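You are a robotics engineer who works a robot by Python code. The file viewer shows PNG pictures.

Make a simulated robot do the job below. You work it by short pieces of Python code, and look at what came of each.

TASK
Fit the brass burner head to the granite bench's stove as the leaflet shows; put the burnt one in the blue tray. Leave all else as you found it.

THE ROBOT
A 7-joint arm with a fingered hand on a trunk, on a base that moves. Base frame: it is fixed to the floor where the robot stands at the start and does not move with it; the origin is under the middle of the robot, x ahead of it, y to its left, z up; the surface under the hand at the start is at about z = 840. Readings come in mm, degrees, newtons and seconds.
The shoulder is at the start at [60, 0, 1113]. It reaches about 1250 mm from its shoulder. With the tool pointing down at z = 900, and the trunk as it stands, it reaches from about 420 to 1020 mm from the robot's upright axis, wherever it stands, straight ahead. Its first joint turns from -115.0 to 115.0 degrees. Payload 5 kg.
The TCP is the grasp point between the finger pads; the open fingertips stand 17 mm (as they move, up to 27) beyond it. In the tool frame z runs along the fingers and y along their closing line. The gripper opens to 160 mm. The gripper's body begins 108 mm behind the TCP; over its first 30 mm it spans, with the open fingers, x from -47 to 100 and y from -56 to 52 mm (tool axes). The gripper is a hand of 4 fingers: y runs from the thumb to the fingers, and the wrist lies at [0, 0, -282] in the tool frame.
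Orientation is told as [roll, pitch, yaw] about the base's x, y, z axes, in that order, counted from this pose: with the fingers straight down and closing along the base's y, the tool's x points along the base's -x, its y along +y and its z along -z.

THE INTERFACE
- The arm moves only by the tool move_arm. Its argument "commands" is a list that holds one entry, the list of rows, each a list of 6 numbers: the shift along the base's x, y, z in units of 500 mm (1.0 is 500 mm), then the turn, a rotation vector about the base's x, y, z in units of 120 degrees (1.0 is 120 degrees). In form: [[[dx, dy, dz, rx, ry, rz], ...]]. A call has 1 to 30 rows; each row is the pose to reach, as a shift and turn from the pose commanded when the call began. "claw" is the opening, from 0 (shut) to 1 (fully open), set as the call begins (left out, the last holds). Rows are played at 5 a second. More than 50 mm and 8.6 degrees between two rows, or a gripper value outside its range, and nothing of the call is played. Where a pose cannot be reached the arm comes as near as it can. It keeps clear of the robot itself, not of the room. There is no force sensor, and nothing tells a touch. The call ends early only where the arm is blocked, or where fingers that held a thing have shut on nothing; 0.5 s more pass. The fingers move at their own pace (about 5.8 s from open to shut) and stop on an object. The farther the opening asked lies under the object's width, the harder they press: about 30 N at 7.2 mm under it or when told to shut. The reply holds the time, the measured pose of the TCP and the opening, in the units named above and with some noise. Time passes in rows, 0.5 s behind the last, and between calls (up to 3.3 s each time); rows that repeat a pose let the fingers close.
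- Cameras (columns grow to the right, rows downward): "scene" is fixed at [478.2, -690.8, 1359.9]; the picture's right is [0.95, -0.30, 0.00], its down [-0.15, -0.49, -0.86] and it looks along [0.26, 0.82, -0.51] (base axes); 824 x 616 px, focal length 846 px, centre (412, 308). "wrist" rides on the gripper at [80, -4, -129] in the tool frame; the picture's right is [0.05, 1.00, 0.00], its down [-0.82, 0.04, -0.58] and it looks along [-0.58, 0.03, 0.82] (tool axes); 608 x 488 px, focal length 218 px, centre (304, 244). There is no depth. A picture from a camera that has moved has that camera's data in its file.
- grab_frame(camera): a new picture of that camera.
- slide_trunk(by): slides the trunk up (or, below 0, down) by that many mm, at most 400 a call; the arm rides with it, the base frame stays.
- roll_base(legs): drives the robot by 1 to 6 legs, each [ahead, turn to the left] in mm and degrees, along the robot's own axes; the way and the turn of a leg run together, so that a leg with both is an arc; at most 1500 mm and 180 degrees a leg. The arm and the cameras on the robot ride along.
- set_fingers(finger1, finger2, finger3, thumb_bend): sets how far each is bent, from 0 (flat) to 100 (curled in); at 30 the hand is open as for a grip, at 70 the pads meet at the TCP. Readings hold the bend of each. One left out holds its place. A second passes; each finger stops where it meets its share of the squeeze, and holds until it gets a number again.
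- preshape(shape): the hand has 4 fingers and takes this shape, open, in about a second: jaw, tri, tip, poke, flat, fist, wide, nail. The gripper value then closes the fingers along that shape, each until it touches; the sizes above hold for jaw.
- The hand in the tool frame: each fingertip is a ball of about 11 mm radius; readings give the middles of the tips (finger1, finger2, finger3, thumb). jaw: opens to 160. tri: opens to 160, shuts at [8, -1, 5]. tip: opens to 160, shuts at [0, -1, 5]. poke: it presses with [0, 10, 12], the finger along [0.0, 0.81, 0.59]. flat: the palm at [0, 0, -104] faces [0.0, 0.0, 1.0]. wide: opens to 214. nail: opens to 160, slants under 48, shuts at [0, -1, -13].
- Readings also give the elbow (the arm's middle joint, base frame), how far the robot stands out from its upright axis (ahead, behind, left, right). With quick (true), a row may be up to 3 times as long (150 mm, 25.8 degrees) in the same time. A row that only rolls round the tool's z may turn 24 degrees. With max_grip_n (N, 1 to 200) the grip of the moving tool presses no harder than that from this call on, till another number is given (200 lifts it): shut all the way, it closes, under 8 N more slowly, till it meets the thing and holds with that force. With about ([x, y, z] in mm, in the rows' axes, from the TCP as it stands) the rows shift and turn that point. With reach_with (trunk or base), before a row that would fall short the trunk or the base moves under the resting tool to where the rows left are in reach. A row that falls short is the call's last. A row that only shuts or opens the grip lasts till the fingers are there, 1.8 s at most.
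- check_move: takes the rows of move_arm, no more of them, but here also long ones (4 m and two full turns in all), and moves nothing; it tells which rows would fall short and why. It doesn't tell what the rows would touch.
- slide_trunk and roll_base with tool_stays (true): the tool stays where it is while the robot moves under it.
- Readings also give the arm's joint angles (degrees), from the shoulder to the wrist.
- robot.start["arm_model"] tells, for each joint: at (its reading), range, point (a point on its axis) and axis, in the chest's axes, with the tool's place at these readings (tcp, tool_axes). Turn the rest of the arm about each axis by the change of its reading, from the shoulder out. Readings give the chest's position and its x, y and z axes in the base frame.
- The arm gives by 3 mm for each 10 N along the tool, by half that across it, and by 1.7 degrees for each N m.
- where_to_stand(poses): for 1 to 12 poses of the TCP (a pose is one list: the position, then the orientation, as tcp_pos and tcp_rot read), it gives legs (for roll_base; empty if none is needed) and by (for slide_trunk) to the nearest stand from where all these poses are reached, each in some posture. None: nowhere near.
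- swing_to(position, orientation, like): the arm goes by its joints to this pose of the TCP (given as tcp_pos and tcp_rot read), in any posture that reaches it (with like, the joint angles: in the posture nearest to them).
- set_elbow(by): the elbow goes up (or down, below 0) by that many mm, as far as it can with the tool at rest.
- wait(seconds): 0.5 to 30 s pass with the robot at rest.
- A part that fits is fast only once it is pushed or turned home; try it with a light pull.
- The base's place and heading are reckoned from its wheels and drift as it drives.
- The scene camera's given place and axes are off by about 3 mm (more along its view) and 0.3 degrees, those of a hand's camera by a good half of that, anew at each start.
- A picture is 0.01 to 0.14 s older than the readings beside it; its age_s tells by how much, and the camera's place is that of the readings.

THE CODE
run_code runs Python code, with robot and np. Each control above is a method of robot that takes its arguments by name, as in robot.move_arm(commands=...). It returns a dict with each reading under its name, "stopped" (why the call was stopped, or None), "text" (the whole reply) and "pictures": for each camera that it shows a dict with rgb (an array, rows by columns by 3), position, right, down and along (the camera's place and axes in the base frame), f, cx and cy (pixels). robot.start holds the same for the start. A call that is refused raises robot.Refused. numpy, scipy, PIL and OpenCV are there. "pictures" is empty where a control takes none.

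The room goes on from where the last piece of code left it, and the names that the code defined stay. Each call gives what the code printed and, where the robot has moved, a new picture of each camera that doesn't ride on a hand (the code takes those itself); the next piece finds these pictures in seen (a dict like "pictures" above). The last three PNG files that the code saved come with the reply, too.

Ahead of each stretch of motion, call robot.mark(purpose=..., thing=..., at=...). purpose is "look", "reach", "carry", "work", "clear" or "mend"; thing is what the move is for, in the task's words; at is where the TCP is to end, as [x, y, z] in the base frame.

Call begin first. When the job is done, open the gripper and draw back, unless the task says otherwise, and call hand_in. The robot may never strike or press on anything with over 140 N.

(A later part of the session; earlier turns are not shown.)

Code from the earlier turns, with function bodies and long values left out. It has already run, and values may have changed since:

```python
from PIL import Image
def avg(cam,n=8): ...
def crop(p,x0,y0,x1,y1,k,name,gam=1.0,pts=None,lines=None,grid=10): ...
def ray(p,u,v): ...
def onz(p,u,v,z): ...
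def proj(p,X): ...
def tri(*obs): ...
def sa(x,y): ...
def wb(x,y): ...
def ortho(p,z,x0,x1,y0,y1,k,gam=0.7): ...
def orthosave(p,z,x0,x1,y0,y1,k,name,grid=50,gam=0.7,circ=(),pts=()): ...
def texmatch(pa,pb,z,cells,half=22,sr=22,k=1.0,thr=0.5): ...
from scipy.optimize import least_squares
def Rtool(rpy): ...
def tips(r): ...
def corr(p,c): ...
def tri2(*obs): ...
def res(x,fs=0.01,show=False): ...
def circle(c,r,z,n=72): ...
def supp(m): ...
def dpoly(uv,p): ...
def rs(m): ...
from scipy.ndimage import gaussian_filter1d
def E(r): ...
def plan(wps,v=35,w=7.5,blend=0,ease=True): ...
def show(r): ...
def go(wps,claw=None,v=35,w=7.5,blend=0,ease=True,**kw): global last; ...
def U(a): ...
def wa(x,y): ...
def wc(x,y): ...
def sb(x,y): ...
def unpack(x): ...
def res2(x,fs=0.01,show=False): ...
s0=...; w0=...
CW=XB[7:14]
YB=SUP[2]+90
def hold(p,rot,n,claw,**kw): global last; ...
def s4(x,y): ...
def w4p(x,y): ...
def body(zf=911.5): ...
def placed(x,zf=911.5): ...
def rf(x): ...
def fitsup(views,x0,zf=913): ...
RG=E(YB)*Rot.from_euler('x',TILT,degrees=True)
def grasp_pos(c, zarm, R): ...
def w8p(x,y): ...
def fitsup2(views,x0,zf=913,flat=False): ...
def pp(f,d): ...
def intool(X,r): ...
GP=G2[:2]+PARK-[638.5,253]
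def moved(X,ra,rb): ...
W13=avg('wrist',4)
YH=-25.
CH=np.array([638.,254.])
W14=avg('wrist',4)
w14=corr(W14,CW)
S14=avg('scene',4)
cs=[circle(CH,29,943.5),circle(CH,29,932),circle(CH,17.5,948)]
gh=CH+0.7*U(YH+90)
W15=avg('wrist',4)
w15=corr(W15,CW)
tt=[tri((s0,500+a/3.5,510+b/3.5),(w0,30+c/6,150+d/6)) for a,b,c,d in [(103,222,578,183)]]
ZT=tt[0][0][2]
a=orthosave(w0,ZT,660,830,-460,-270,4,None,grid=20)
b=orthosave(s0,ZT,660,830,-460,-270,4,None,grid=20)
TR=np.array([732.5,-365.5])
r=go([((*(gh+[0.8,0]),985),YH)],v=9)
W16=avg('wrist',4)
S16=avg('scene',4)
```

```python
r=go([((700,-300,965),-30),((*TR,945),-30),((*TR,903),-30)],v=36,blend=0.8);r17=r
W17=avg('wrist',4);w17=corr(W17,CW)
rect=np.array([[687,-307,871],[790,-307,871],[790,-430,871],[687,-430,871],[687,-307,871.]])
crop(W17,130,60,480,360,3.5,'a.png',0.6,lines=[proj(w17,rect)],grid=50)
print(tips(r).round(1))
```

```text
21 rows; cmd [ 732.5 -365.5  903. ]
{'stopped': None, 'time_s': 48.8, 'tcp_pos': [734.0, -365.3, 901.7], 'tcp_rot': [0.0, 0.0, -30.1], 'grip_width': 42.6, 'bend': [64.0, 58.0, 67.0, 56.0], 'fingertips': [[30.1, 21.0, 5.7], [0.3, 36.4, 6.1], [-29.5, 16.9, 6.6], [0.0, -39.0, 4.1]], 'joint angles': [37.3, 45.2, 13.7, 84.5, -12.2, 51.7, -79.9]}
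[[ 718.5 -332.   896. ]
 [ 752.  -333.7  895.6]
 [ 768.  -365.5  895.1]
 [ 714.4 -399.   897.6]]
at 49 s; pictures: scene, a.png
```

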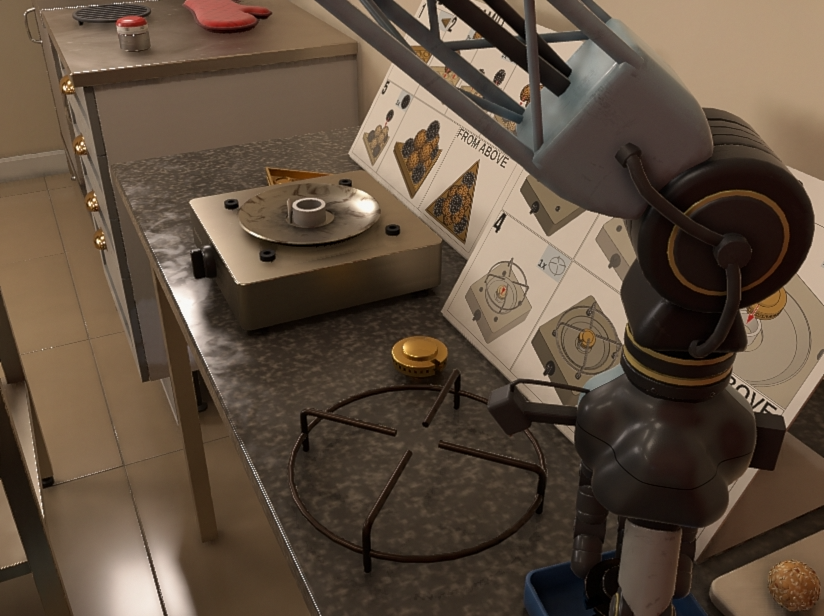

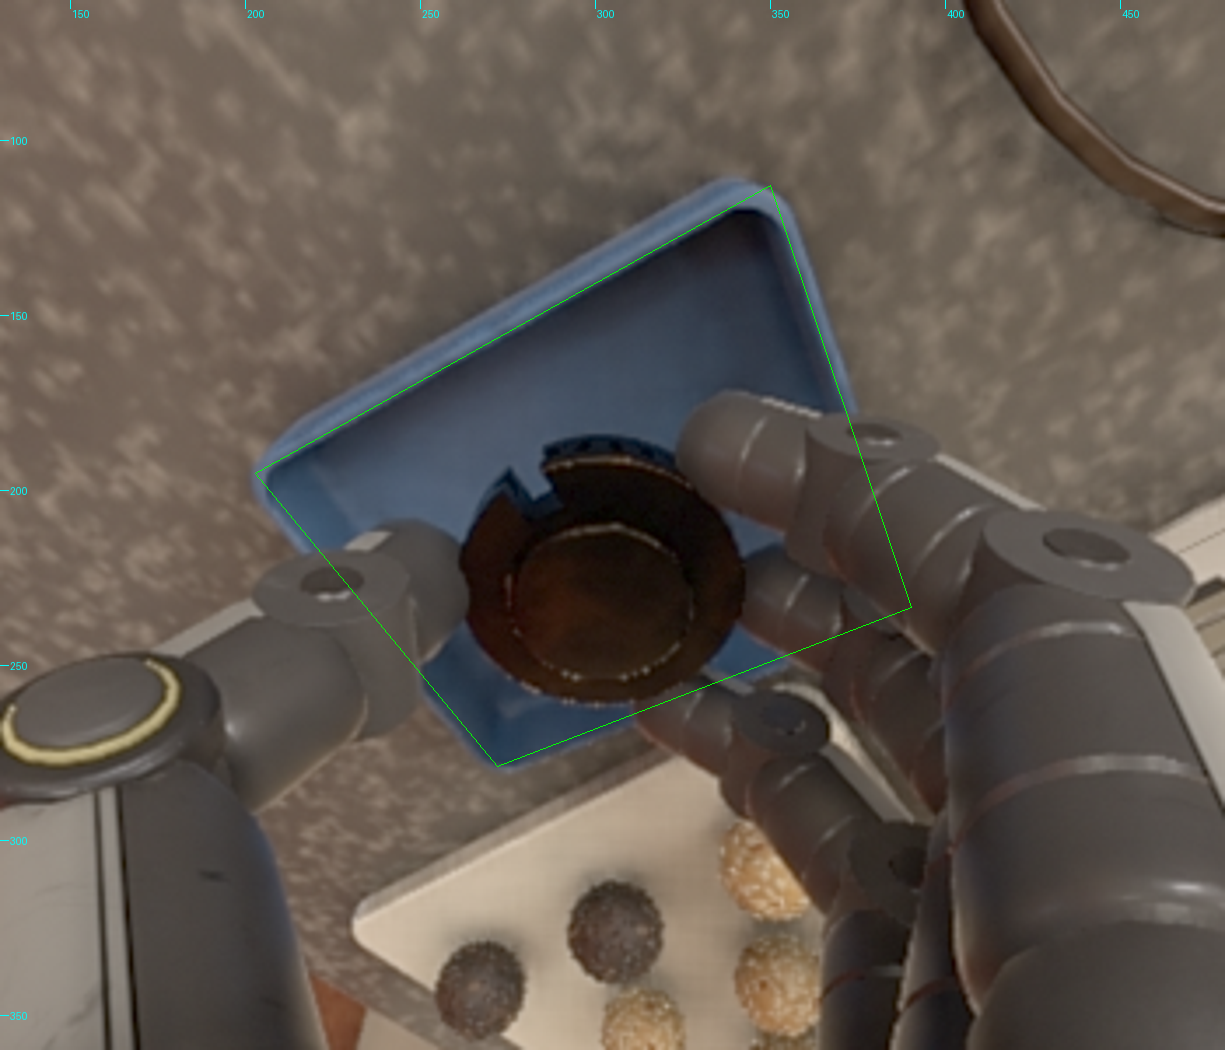

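```python
TR=np.array([731.5,-365.5])
r=go([((*TR,869.5),-30)],v=9)
robot.mark(purpose='clear',thing='burnt burner head',at=[*TR,915])
r=robot.set_fingers(finger1=61,finger2=55,finger3=63,thumb_bend=53);show(r)
W18=avg('wrist',2);w18=corr(W18,CW)
crop(W18,130,60,480,360,3.5,'a.png',0.6,lines=[proj(w18,rect)],grid=50)
r=go([((*TR,915),-30)],v=16,ease=False);r19=r
W19=avg('wrist',2);w19=corr(W19,CW);S19=avg('scene',8)
crop(W19,130,60,480,360,3.5,'b.png',0.6,lines=[proj(w19,rect)],grid=50)
crop(S19,380,325,460,390,12,'c.png',0.7,lines=[proj(s0,circle((700.5,-0.3),28,866.2))])
n=[onz(s0,380+a/12,325+b/12,866.2) for a,b in [(478,322),(638,420),(660,476),(730,450)]];print(n)
for q in (n[1],(n[2]+n[3])/2): d=q-n[0];print(np.degrees(np.arctan2(d[1],d[0])))
```

```text
6 rows; cmd [ 731.5 -365.5  869.5]
{'stopped': None, 'time_s': 50.2, 'tcp_pos': [732.7, -363.5, 870.0], 'tcp_rot': [0.0, 0.0, -30.2], 'grip_width': 42.6, 'bend': [64.0, 58.0, 67.0, 56.0], 'fingertips': [[30.1, 21.0, 5.7], [0.3, 36.4, 6.1], [-29.5, 16.9, 6.6], [0.0, -39.0, 4.1]], 'joint angles': [37.0, 47.3, 13.2, 85.0, -12.7, 49.0, -79.4]}
{'stopped': None, 'time_s': 51.5, 'tcp_pos': [732.9, -363.1, 869.5], 'tcp_rot': [0.1, 0.1, -30.1], 'grip_width': 64.3, 'bend': [61.0, 56.0, 64.0, 53.0], 'fingertips': [[29.9, 26.9, 7.4], [0.4, 38.4, 6.2], [-30.1, 24.7, 5.9], [0.1, -46.1, 3.1]], 'joint angles': [37.0, 47.3, 13.2, 85.1, -12.6, 49.0, -79.5]}
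3 rows; cmd [ 731.5 -365.5  915. ]
{'stopped': None, 'time_s': 52.8, 'tcp_pos': [734.7, -364.5, 914.0], 'tcp_rot': [0.0, 0.0, -30.2], 'grip_width': 65.7, 'bend': [61.0, 55.0, 63.0, 53.0], 'fingertips': [[29.7, 28.8, 6.8], [0.0, 40.7, 6.0], [-30.0, 25.2, 6.5], [-0.3, -46.4, 3.8]], 'joint angles': [37.5, 44.4, 13.8, 84.3, -12.0, 52.7, -80.0]}
[array([700.96698362,  -0.10434961, 866.2       ]), array([709.5765103 , -18.22603979, 866.2       ]), array([708.76424029, -26.65381455, 866.2       ]), array([715.65930222, -24.72360908, 866.2       ])]
-64.5878350820604
-66.27364696409403
at 53 s; pictures: scene, a.png, b.png, c.png
```

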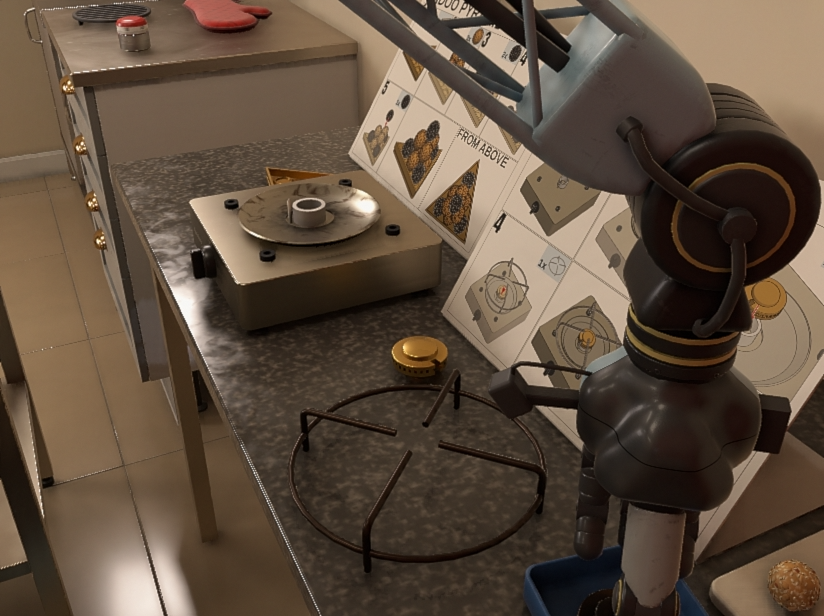

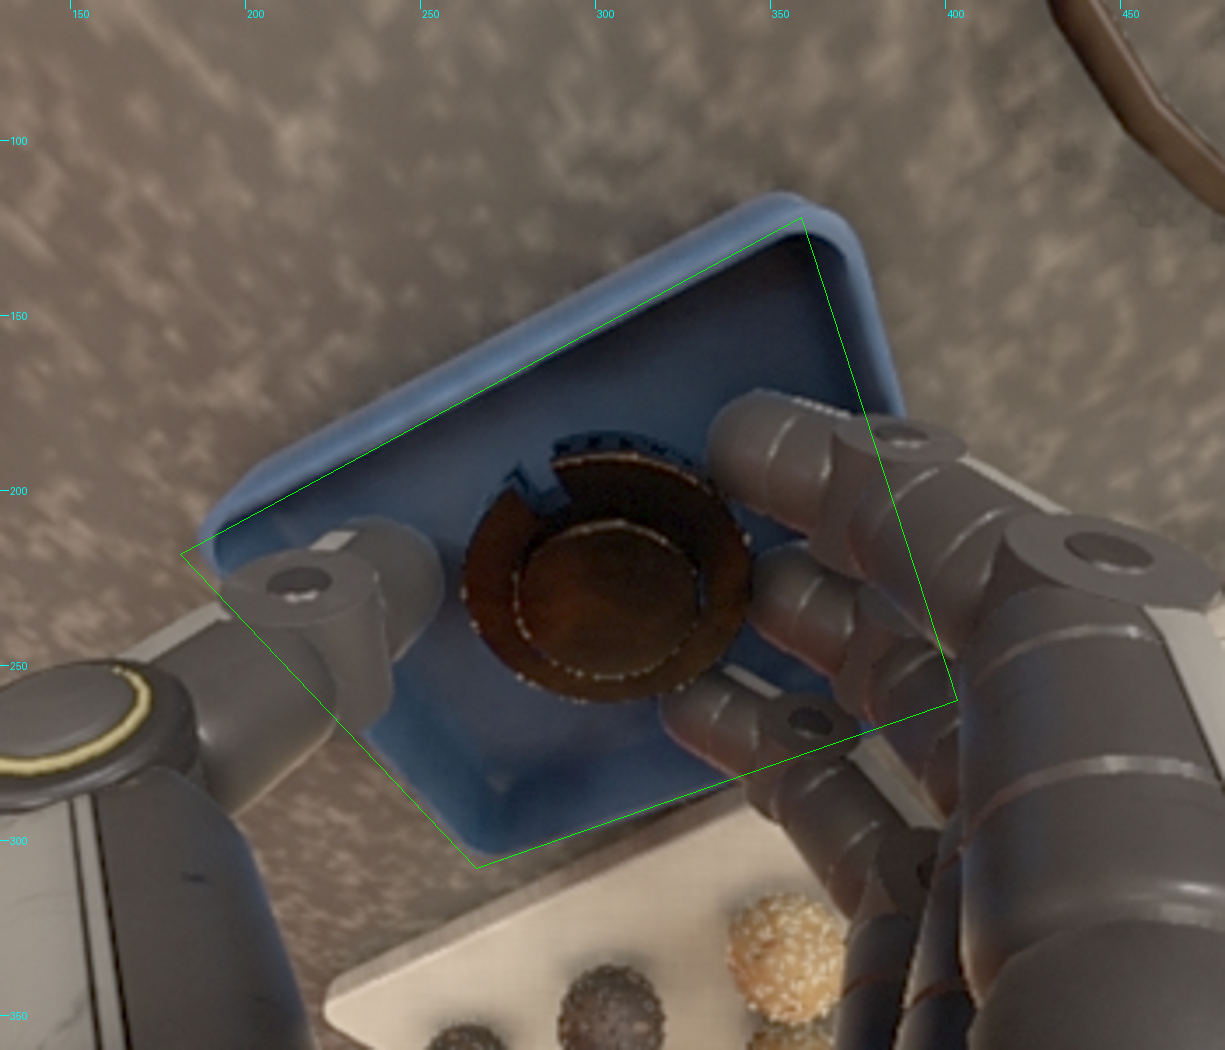

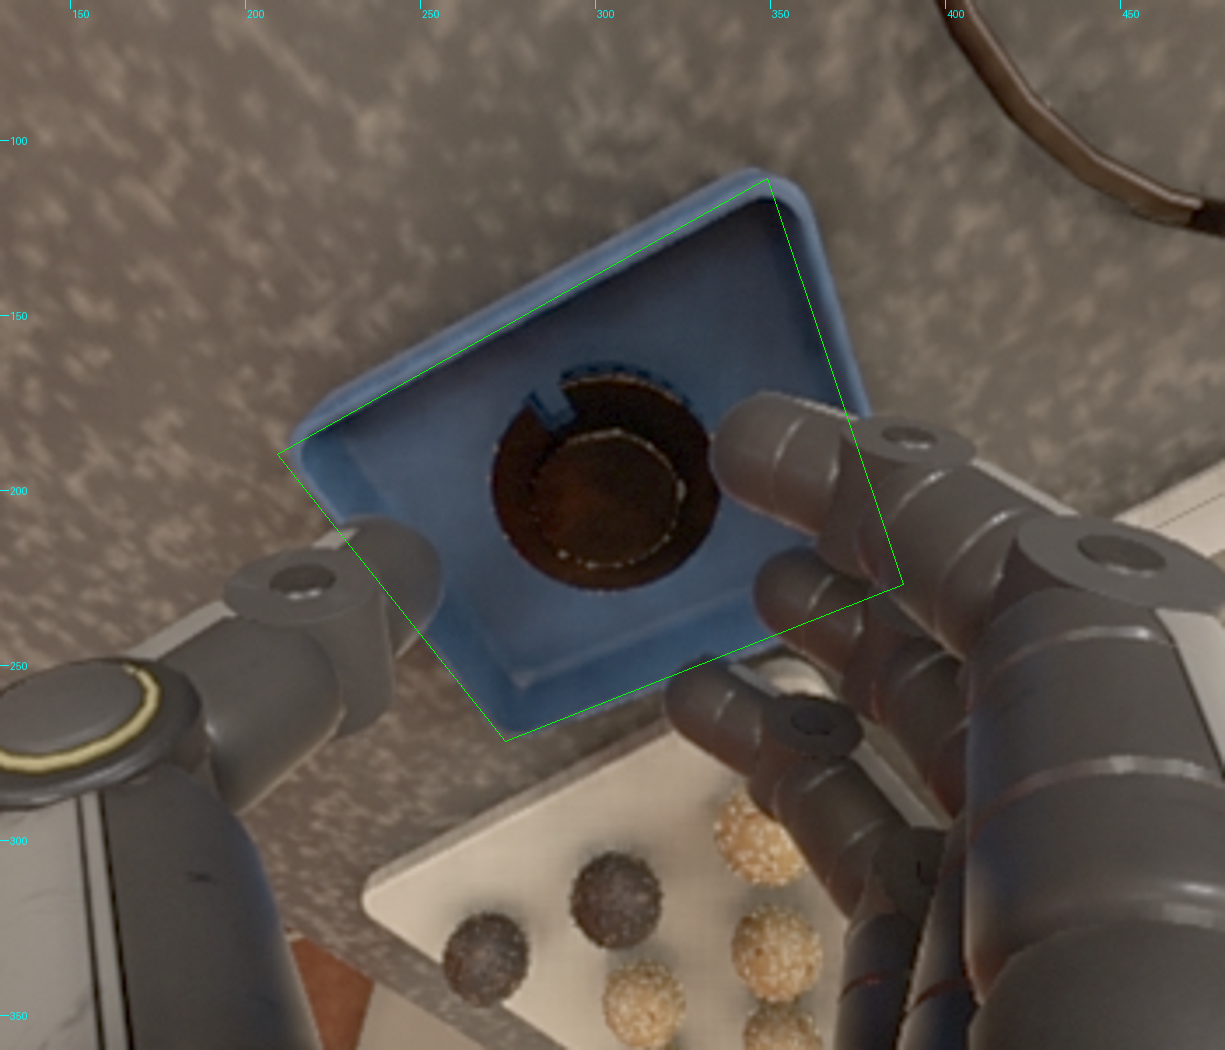

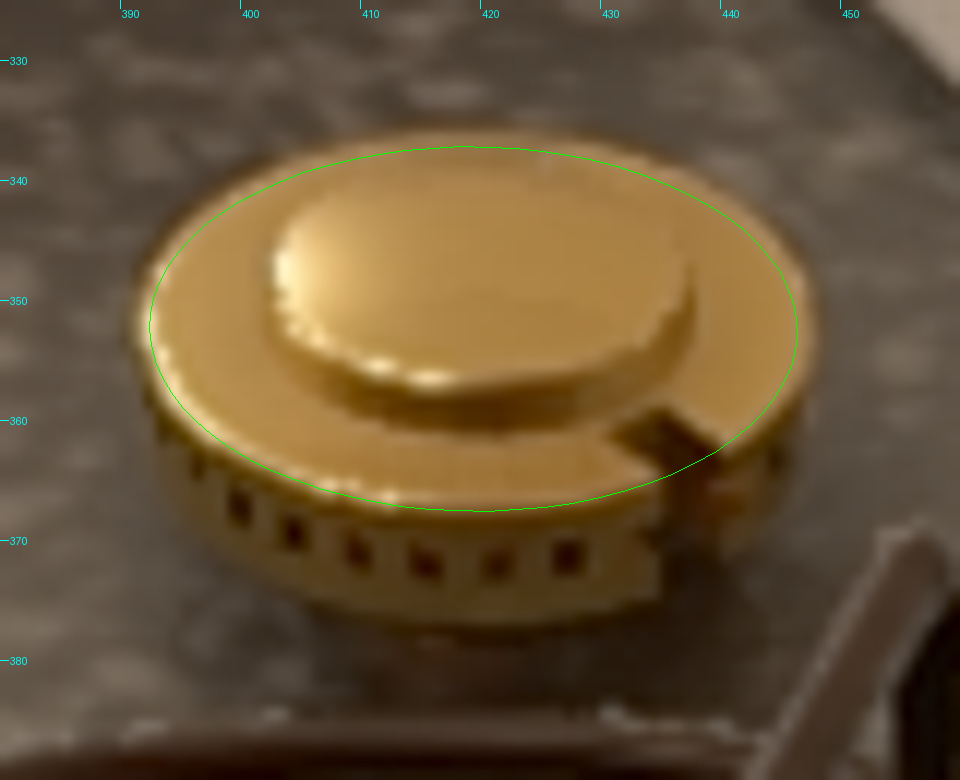

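```python
YP=80.3;BH=np.array([700.9,0.3]);gb=BH+1.2*U(YP+90)-[1,0]
robot.mark(purpose='reach',thing='brass burner head',at=[*gb,865.5])
r=go([((720,-330,955),-22),((*gb,955),YP),((*gb,905),YP)],claw=0.47,v=30,w=8,blend=1.0);r20=r
W20=avg('wrist',4);w20=corr(W20,CW)
crop(W20,230,140,380,290,8,'a.png',0.8,lines=[proj(w20,circle(BH,28.5,866.2))])
orthosave(w20,866.2,660,740,-40,40,12,'b.png',grid=10,circ=[(*BH,28.5)],gam=0.9)
```

```text
19 rows; cmd [698.7   0.5 905. ]
{'stopped': None, 'time_s': 56.9, 'tcp_pos': [700.0, 2.0, 902.6], 'tcp_rot': [0.0, -0.1, 80.4], 'grip_width': 74.8, 'bend': [51.0, 51.0, 51.0, 51.0], 'fingertips': [[31.0, 48.2, 7.2], [0.5, 47.3, 6.9], [-29.9, 47.9, 7.5], [-0.1, -49.5, 4.1]], 'joint angles': [29.8, 39.7, 39.8, 106.5, -34.1, 46.3, -142.4]}
at 57 s; pictures: scene, a.png, b.png
```

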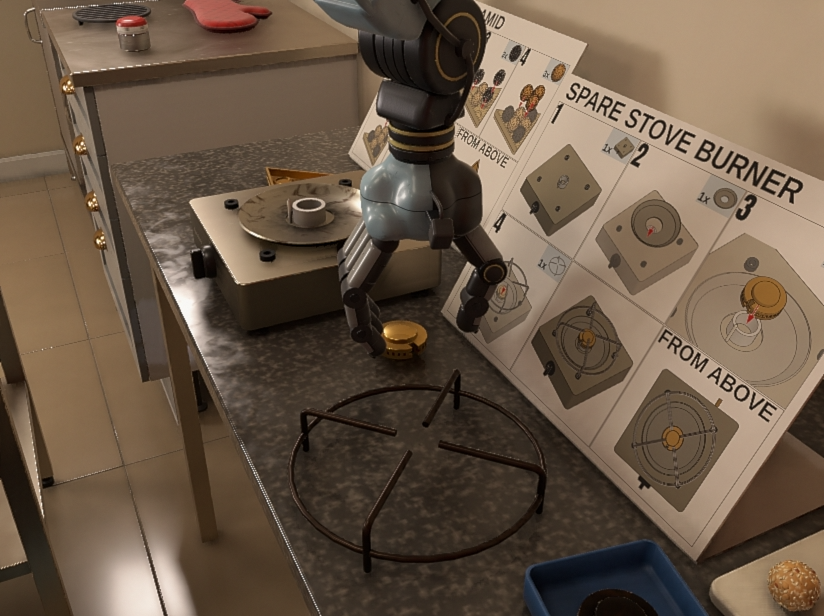

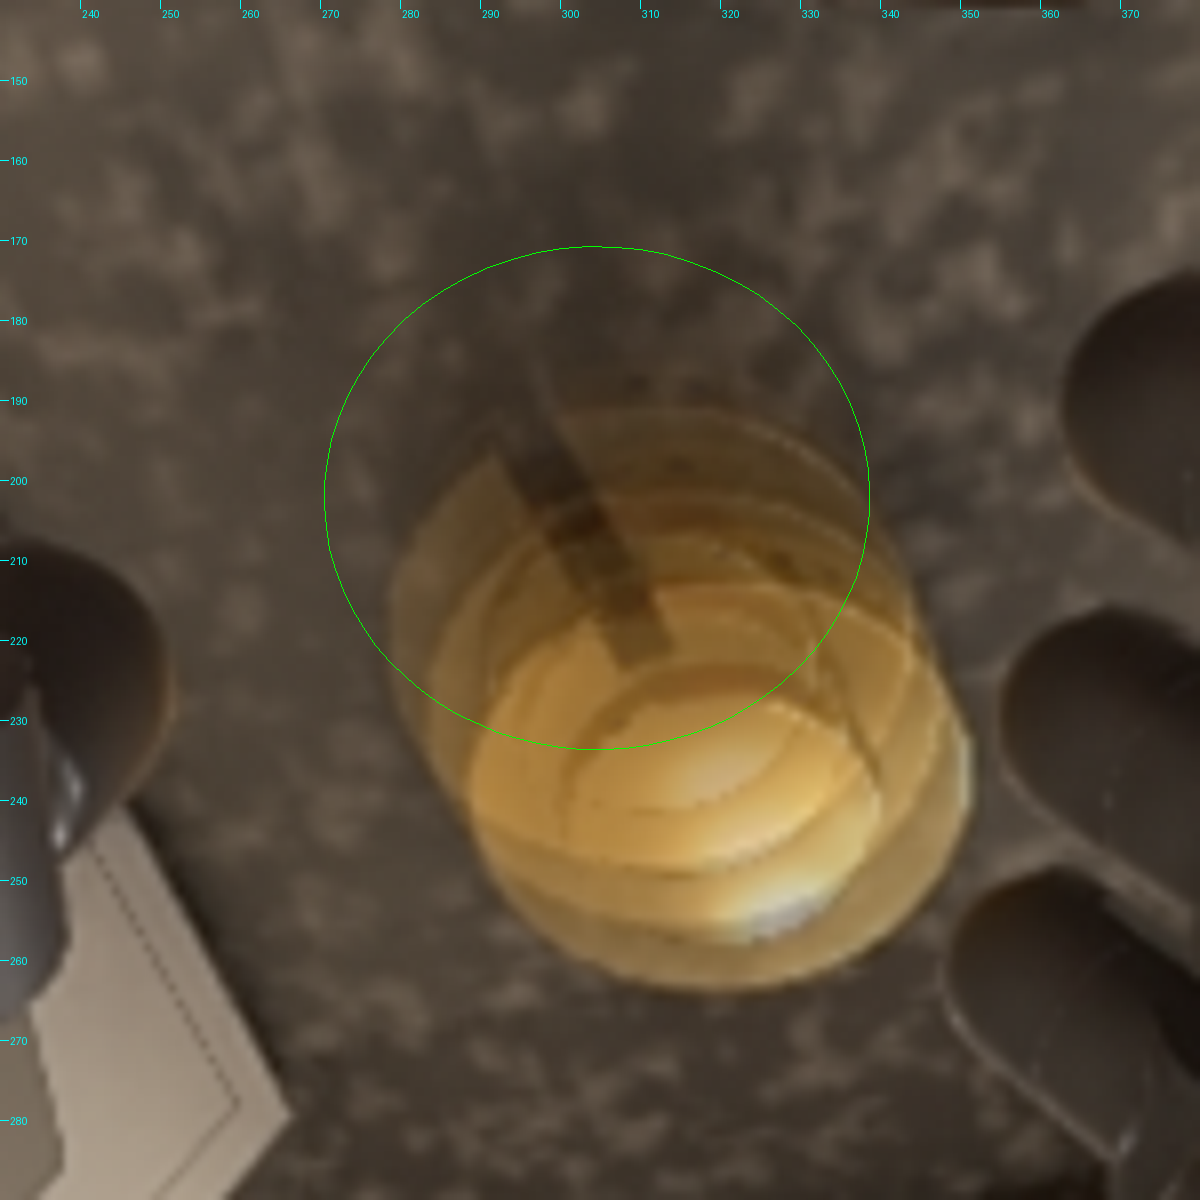

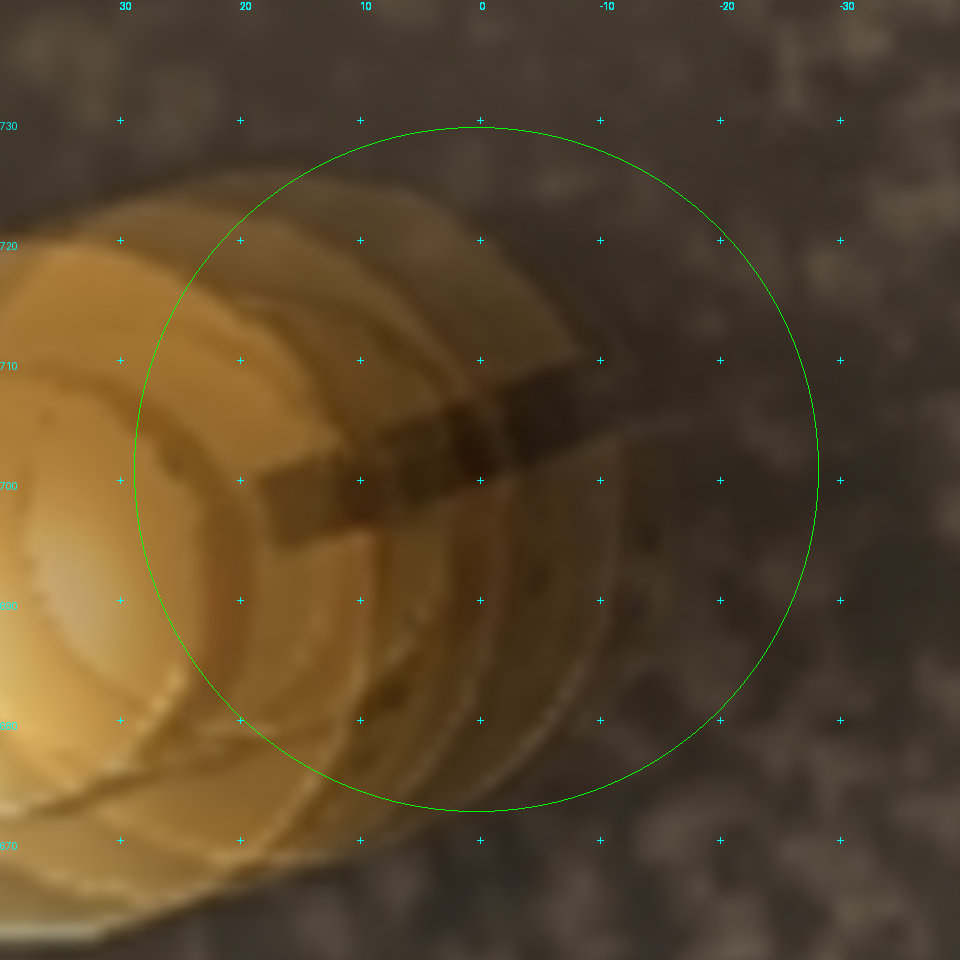

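```python
Wa=avg('wrist',1);Wb=avg('wrist',3);Wc=avg('wrist',1);S20=avg('scene',4)
print(np.abs(Wa['rgb']-Wc['rgb'])[190:280,270:360].mean(),Wa['position'],Wc['position'],W20['position'])
W20=Wb;w20=corr(W20,CW)
crop(W20,240,160,390,310,8,'a.png',0.8)
orthosave(w20,866.2,640,740,-10,90,10,'b.png',grid=10,gam=0.9)
crop(S20,360,305,445,375,12,'c.png',0.7)
```

```text
1.1071604938271604 [ 691.9  -78.5 1032.6] [ 691.9  -78.5 1032.6] [ 692.175  -78.45  1032.3  ]
at 57 s; pictures: a.png, b.png, c.png
```

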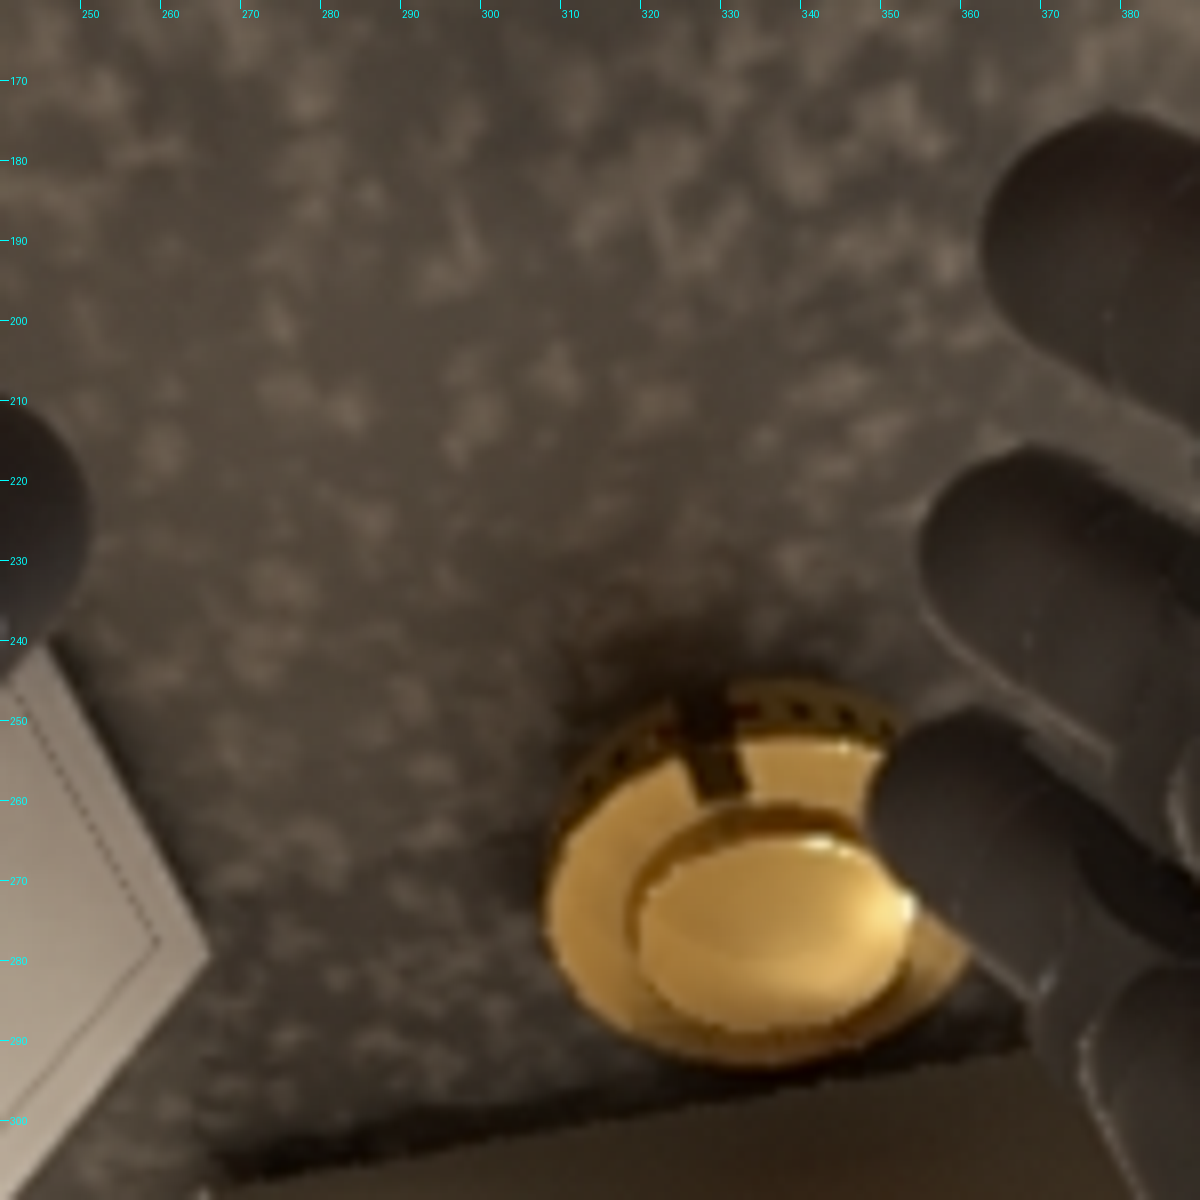

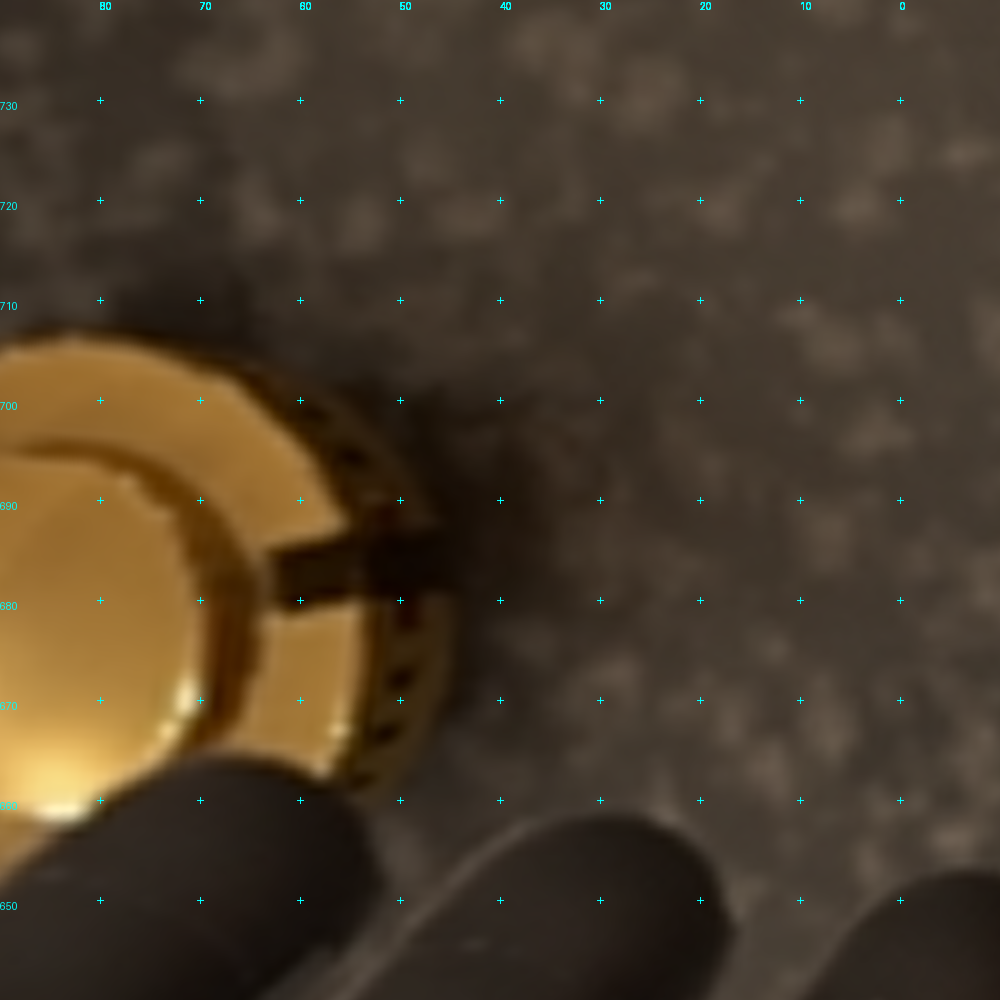

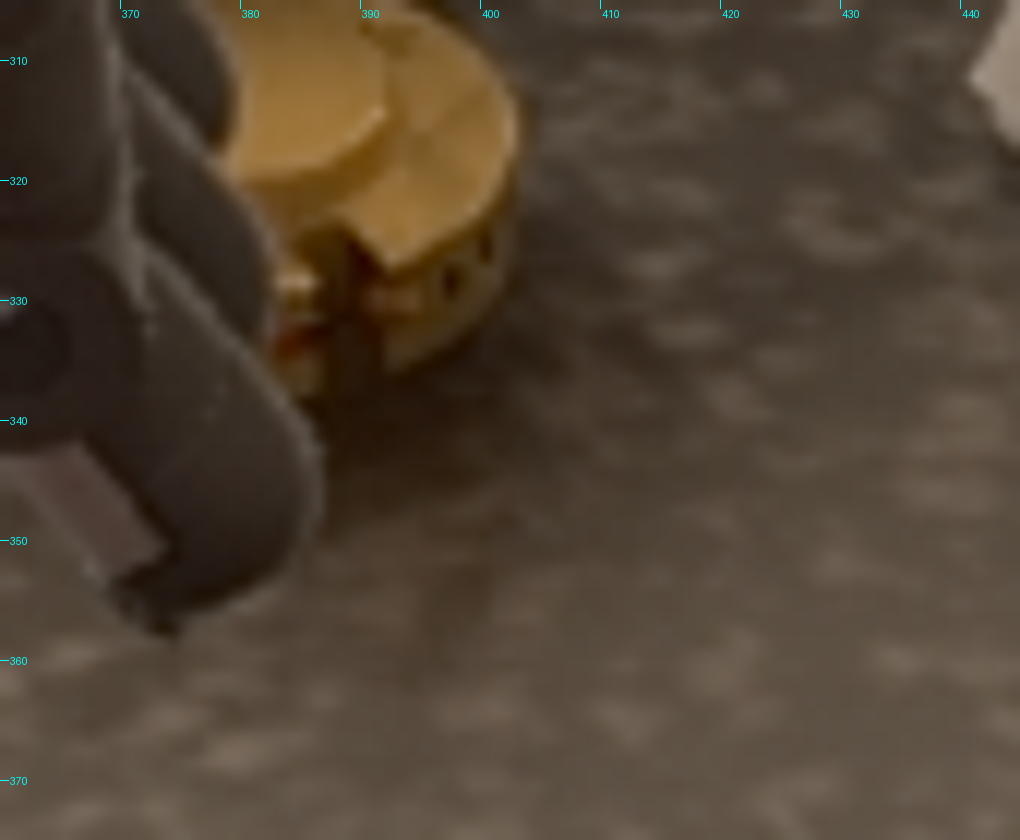

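```python
from scipy.ndimage import map_coordinates
def fitdisc(cam,c,z,skip=()):
    a=np.asarray(cam['rgb'],float);g=a[...,0]-a[...,2]+0.3*a[...,0]
    c=np.array(c,float)
    for it in range(2):
        pts=[]
        for t in range(0,360,5):
            if any((t-s0_)%360<(s1_-s0_)%360 for s0_,s1_ in skip): continue
            rr=np.arange(24,33,0.1);X=np.c_[c+rr[:,None]*U(t),np.full(len(rr),z)];uv=proj(cam,X)-0.5
            v=gaussian_filter1d(map_coordinates(g,[uv[:,1],uv[:,0]],order=1),4,order=1);pts.append(X[v.argmin(),:2])
        pts=np.array(pts);o=least_squares(lambda x:np.hypot(*(pts-x[:2]).T)-x[2],[*c,28],loss='cauchy',f_scale=0.3);c=o.x[:2]
    return o.x,np.median(abs(o.fun))
f=fitdisc(w20,(677.5,82),866.2,[(160,250)]);print(f);BH=f[0][:2]
print(tri((w20,240+680/8,160+758/8),(s0,360+385/12,305+268/12)))
orthosave(w20,866.2,630,730,30,130,10,'a.png',grid=10,gam=0.9,circ=[f[0]])
orthosave(w20,911,500,820,60,200,3.5,'b.png',grid=20,gam=0.7,circ=[f[0]])
for u,v in [(246,284),(436,241.5)]:
    X=onz(s0,u,v,911);print(X,(X[:2]-BH)@U(98.6))
rows,_,_=plan([((*BH,915),104),((*BH,865.5),104)]);print(robot.check_move(commands=[rows])['text'])
```

```text
(array([676.90859441,  82.58687996,  29.10820928]), np.float64(0.15661283356175026))
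(array([687.1,  57. , 864.2]), [array([-0.1, -0.1]), array([-0.1, -0.1])])
[540.93672246 114.50942916 911.        ] 51.89622478903944
[768.33984069 152.07113577 911.        ] 55.03079850459546
every row is in reach
fingertips at the last pose, as now bent (base frame): [[639.0, 43.0, 858.0], [631.0, 72.0, 858.0], [624.0, 101.0, 858.0], [727.0, 95.0, 861.0]]
at 57 s; pictures: scene, a.png, b.png
```

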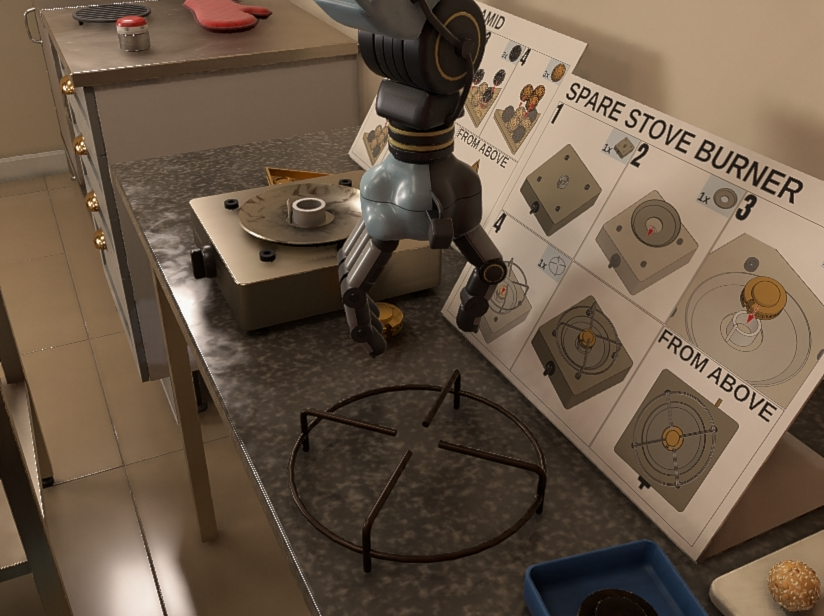

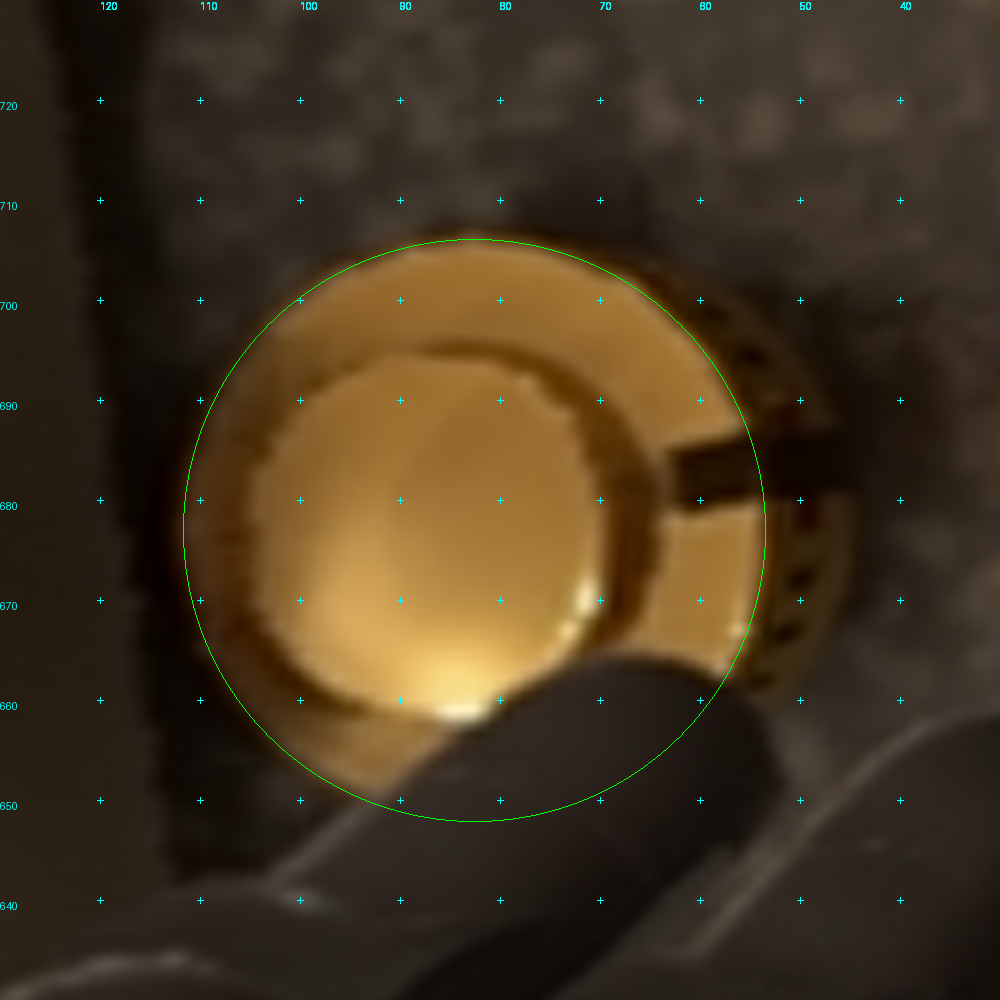

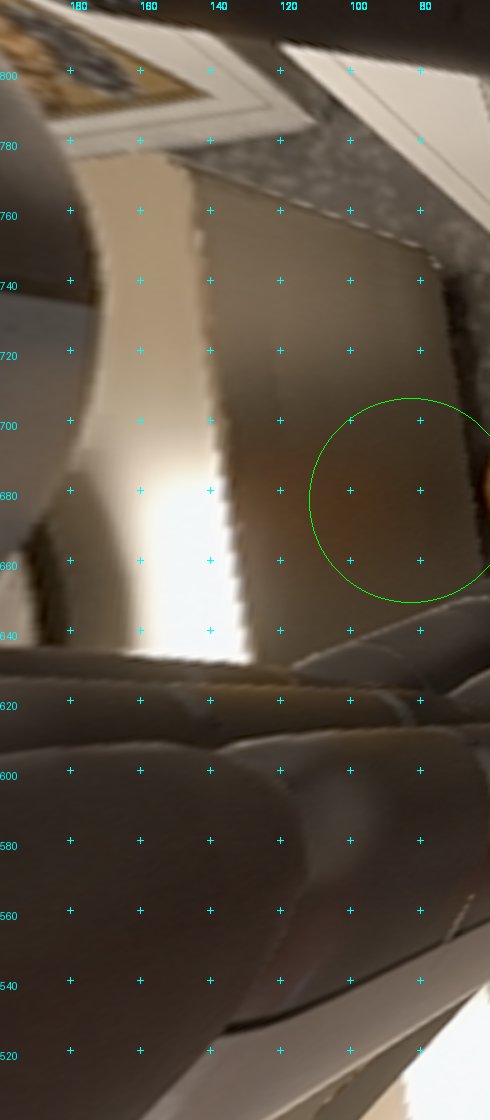

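```python
YP=104;gb=BH+1.2*U(YP+90)-[1,1]
robot.mark(purpose='reach',thing='brass burner head',at=[*gb,865.5])
r=go([((683,58,906),YP-2),((*gb,897),YP)],claw=0.45,v=20,blend=0.6);r21=r
W21=avg('wrist',4);w21=corr(W21,CW)
f=fitdisc(w21,BH,866.2,[(270,300)]);print(f)
crop(W21,180,120,440,340,5,'a.png',0.8,lines=[proj(w21,circle(f[0],f[0][2],866.2))],grid=50)
print(intool([*f[0][:2],866.2],r))
```

```text
7 rows; cmd [674.7  81.3 897. ]
{'stopped': None, 'time_s': 59.0, 'tcp_pos': [675.7, 81.5, 895.6], 'tcp_rot': [0.0, 0.2, 104.1], 'grip_width': 72.4, 'bend': [52.0, 52.0, 52.0, 52.0], 'fingertips': [[30.0, 47.1, 7.1], [0.2, 46.2, 5.8], [-30.5, 47.2, 7.3], [-0.3, -48.5, 5.2]], 'joint angles': [26.2, 40.6, 44.7, 109.7, -39.6, 46.3, -153.7]}
(array([676.8156714 ,  81.16608045,  28.89995827]), np.float64(0.11071481876720135))
[ 0.49302475 -1.00071066 29.4019001 ]
at 59 s; pictures: scene, a.png
```

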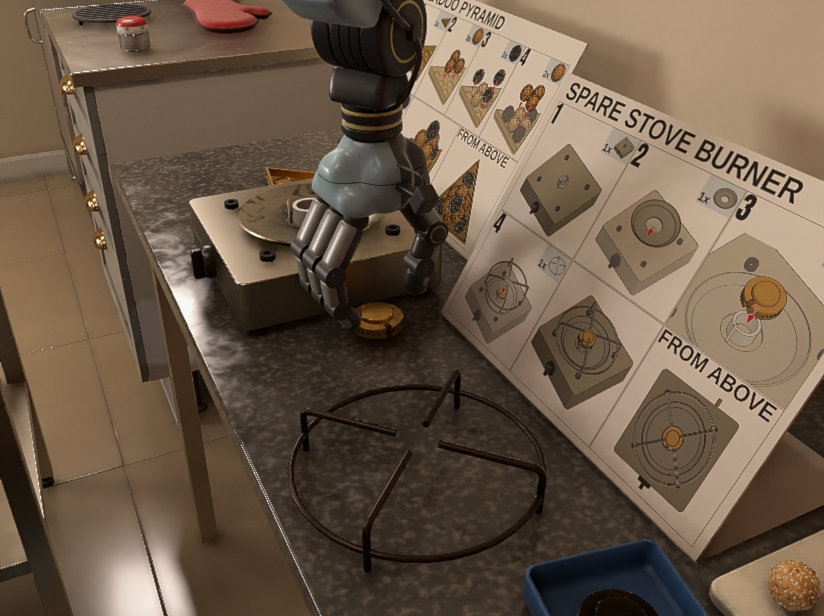

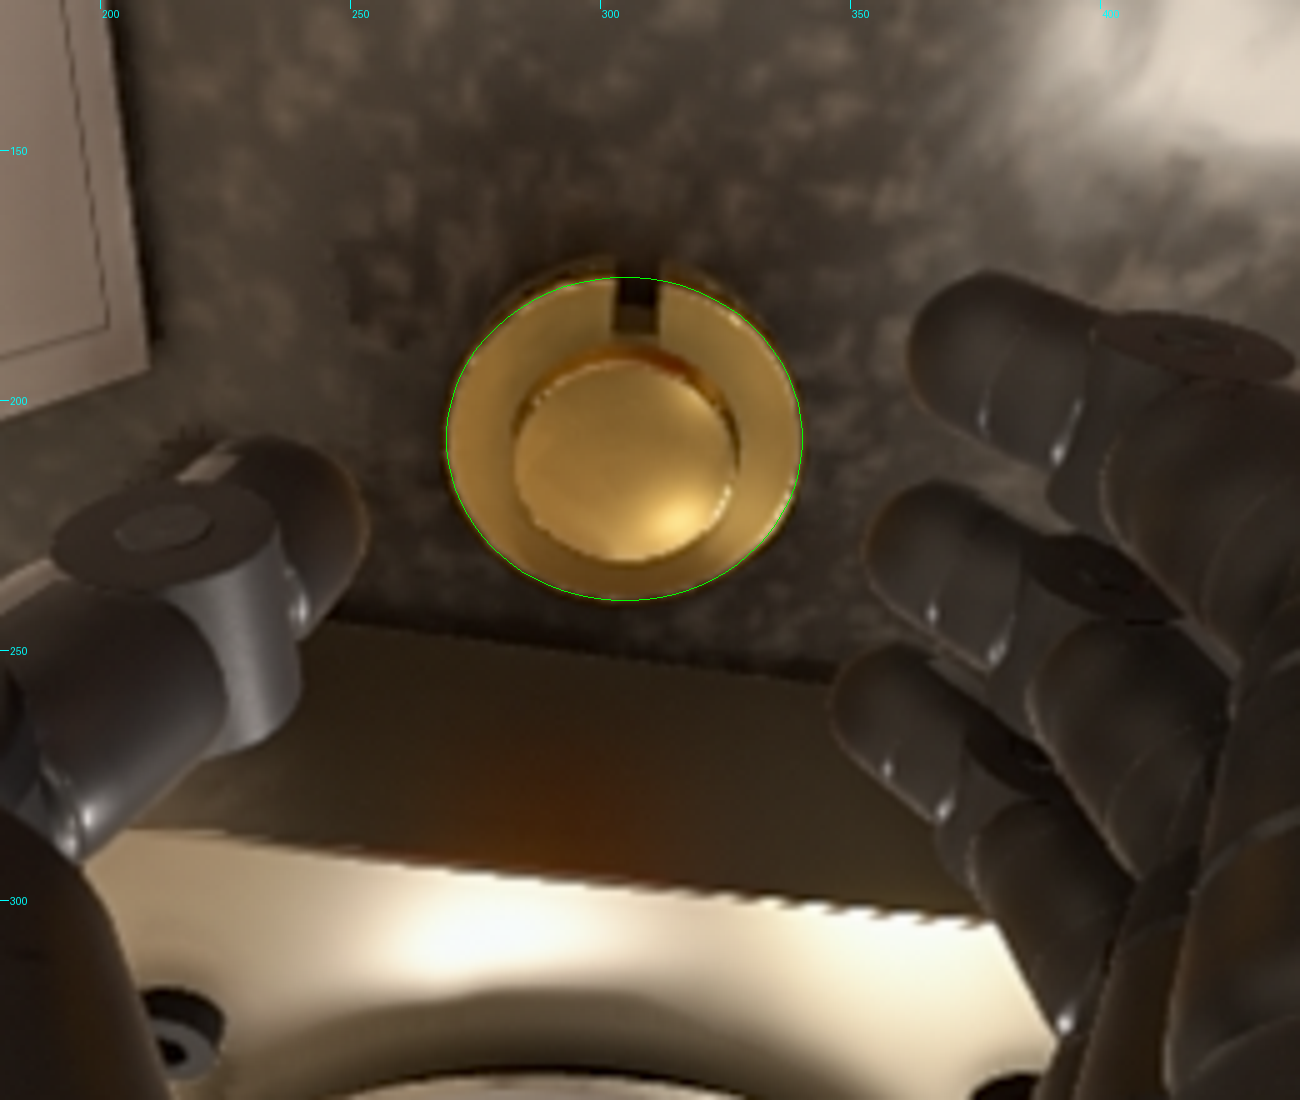

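```python
r=go([((*gb,866.7),YP)],v=10)
Wt=avg('wrist',1);f=fitdisc(corr(Wt,CW),BH,866.2,[(270,300)]);e=intool([*f[0][:2],866.2],r);print(f,e)
if np.hypot(*e[:2])<4 and f[1]<0.4:
    r=hold((*gb,866.7),YP,4,0.0,max_grip_n=20)
r22=r
W22=avg('wrist',4);w22=corr(W22,CW)
f=fitdisc(w22,BH,866.2,[(270,300),(0,30)]);print(f,intool([*f[0][:2],866.2],r))
crop(W22,210,140,400,310,6,'a.png',0.7,lines=[proj(w22,circle(f[0],f[0][2],866.2))])
```

```text
6 rows; cmd [674.7  81.3 866.7]
{'stopped': None, 'time_s': 60.5, 'tcp_pos': [676.4, 83.8, 866.8], 'tcp_rot': [0.1, 0.1, 104.1], 'grip_width': 72.4, 'bend': [52.0, 52.0, 52.0, 52.0], 'fingertips': [[30.0, 47.1, 7.1], [0.2, 46.2, 5.8], [-30.5, 47.2, 7.3], [-0.3, -48.5, 5.2]], 'joint angles': [24.7, 42.8, 42.6, 110.0, -41.8, 43.9, -151.9]}
(array([676.77757279,  81.10103164,  28.79953384]), np.float64(0.11114392018813746)) [2.70858496 0.29025603 0.60523581]
{'stopped': None, 'time_s': 63.3, 'tcp_pos': [676.4, 83.7, 866.8], 'tcp_rot': [0.1, 0.1, 104.0], 'grip_width': 42.9, 'bend': [63.0, 56.0, 66.0, 57.0], 'fingertips': [[29.8, 25.2, 5.8], [0.3, 38.2, 6.2], [-29.5, 18.5, 6.6], [-0.3, -37.6, 3.4]], 'joint angles': [24.7, 42.8, 42.6, 110.0, -41.8, 43.9, -151.9]}
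(array([676.77543725,  81.28352674,  28.83008497]), np.float64(0.12822274068479267)) [2.43446926 0.21925768 0.60463347]
at 63 s; pictures: scene, a.png
```

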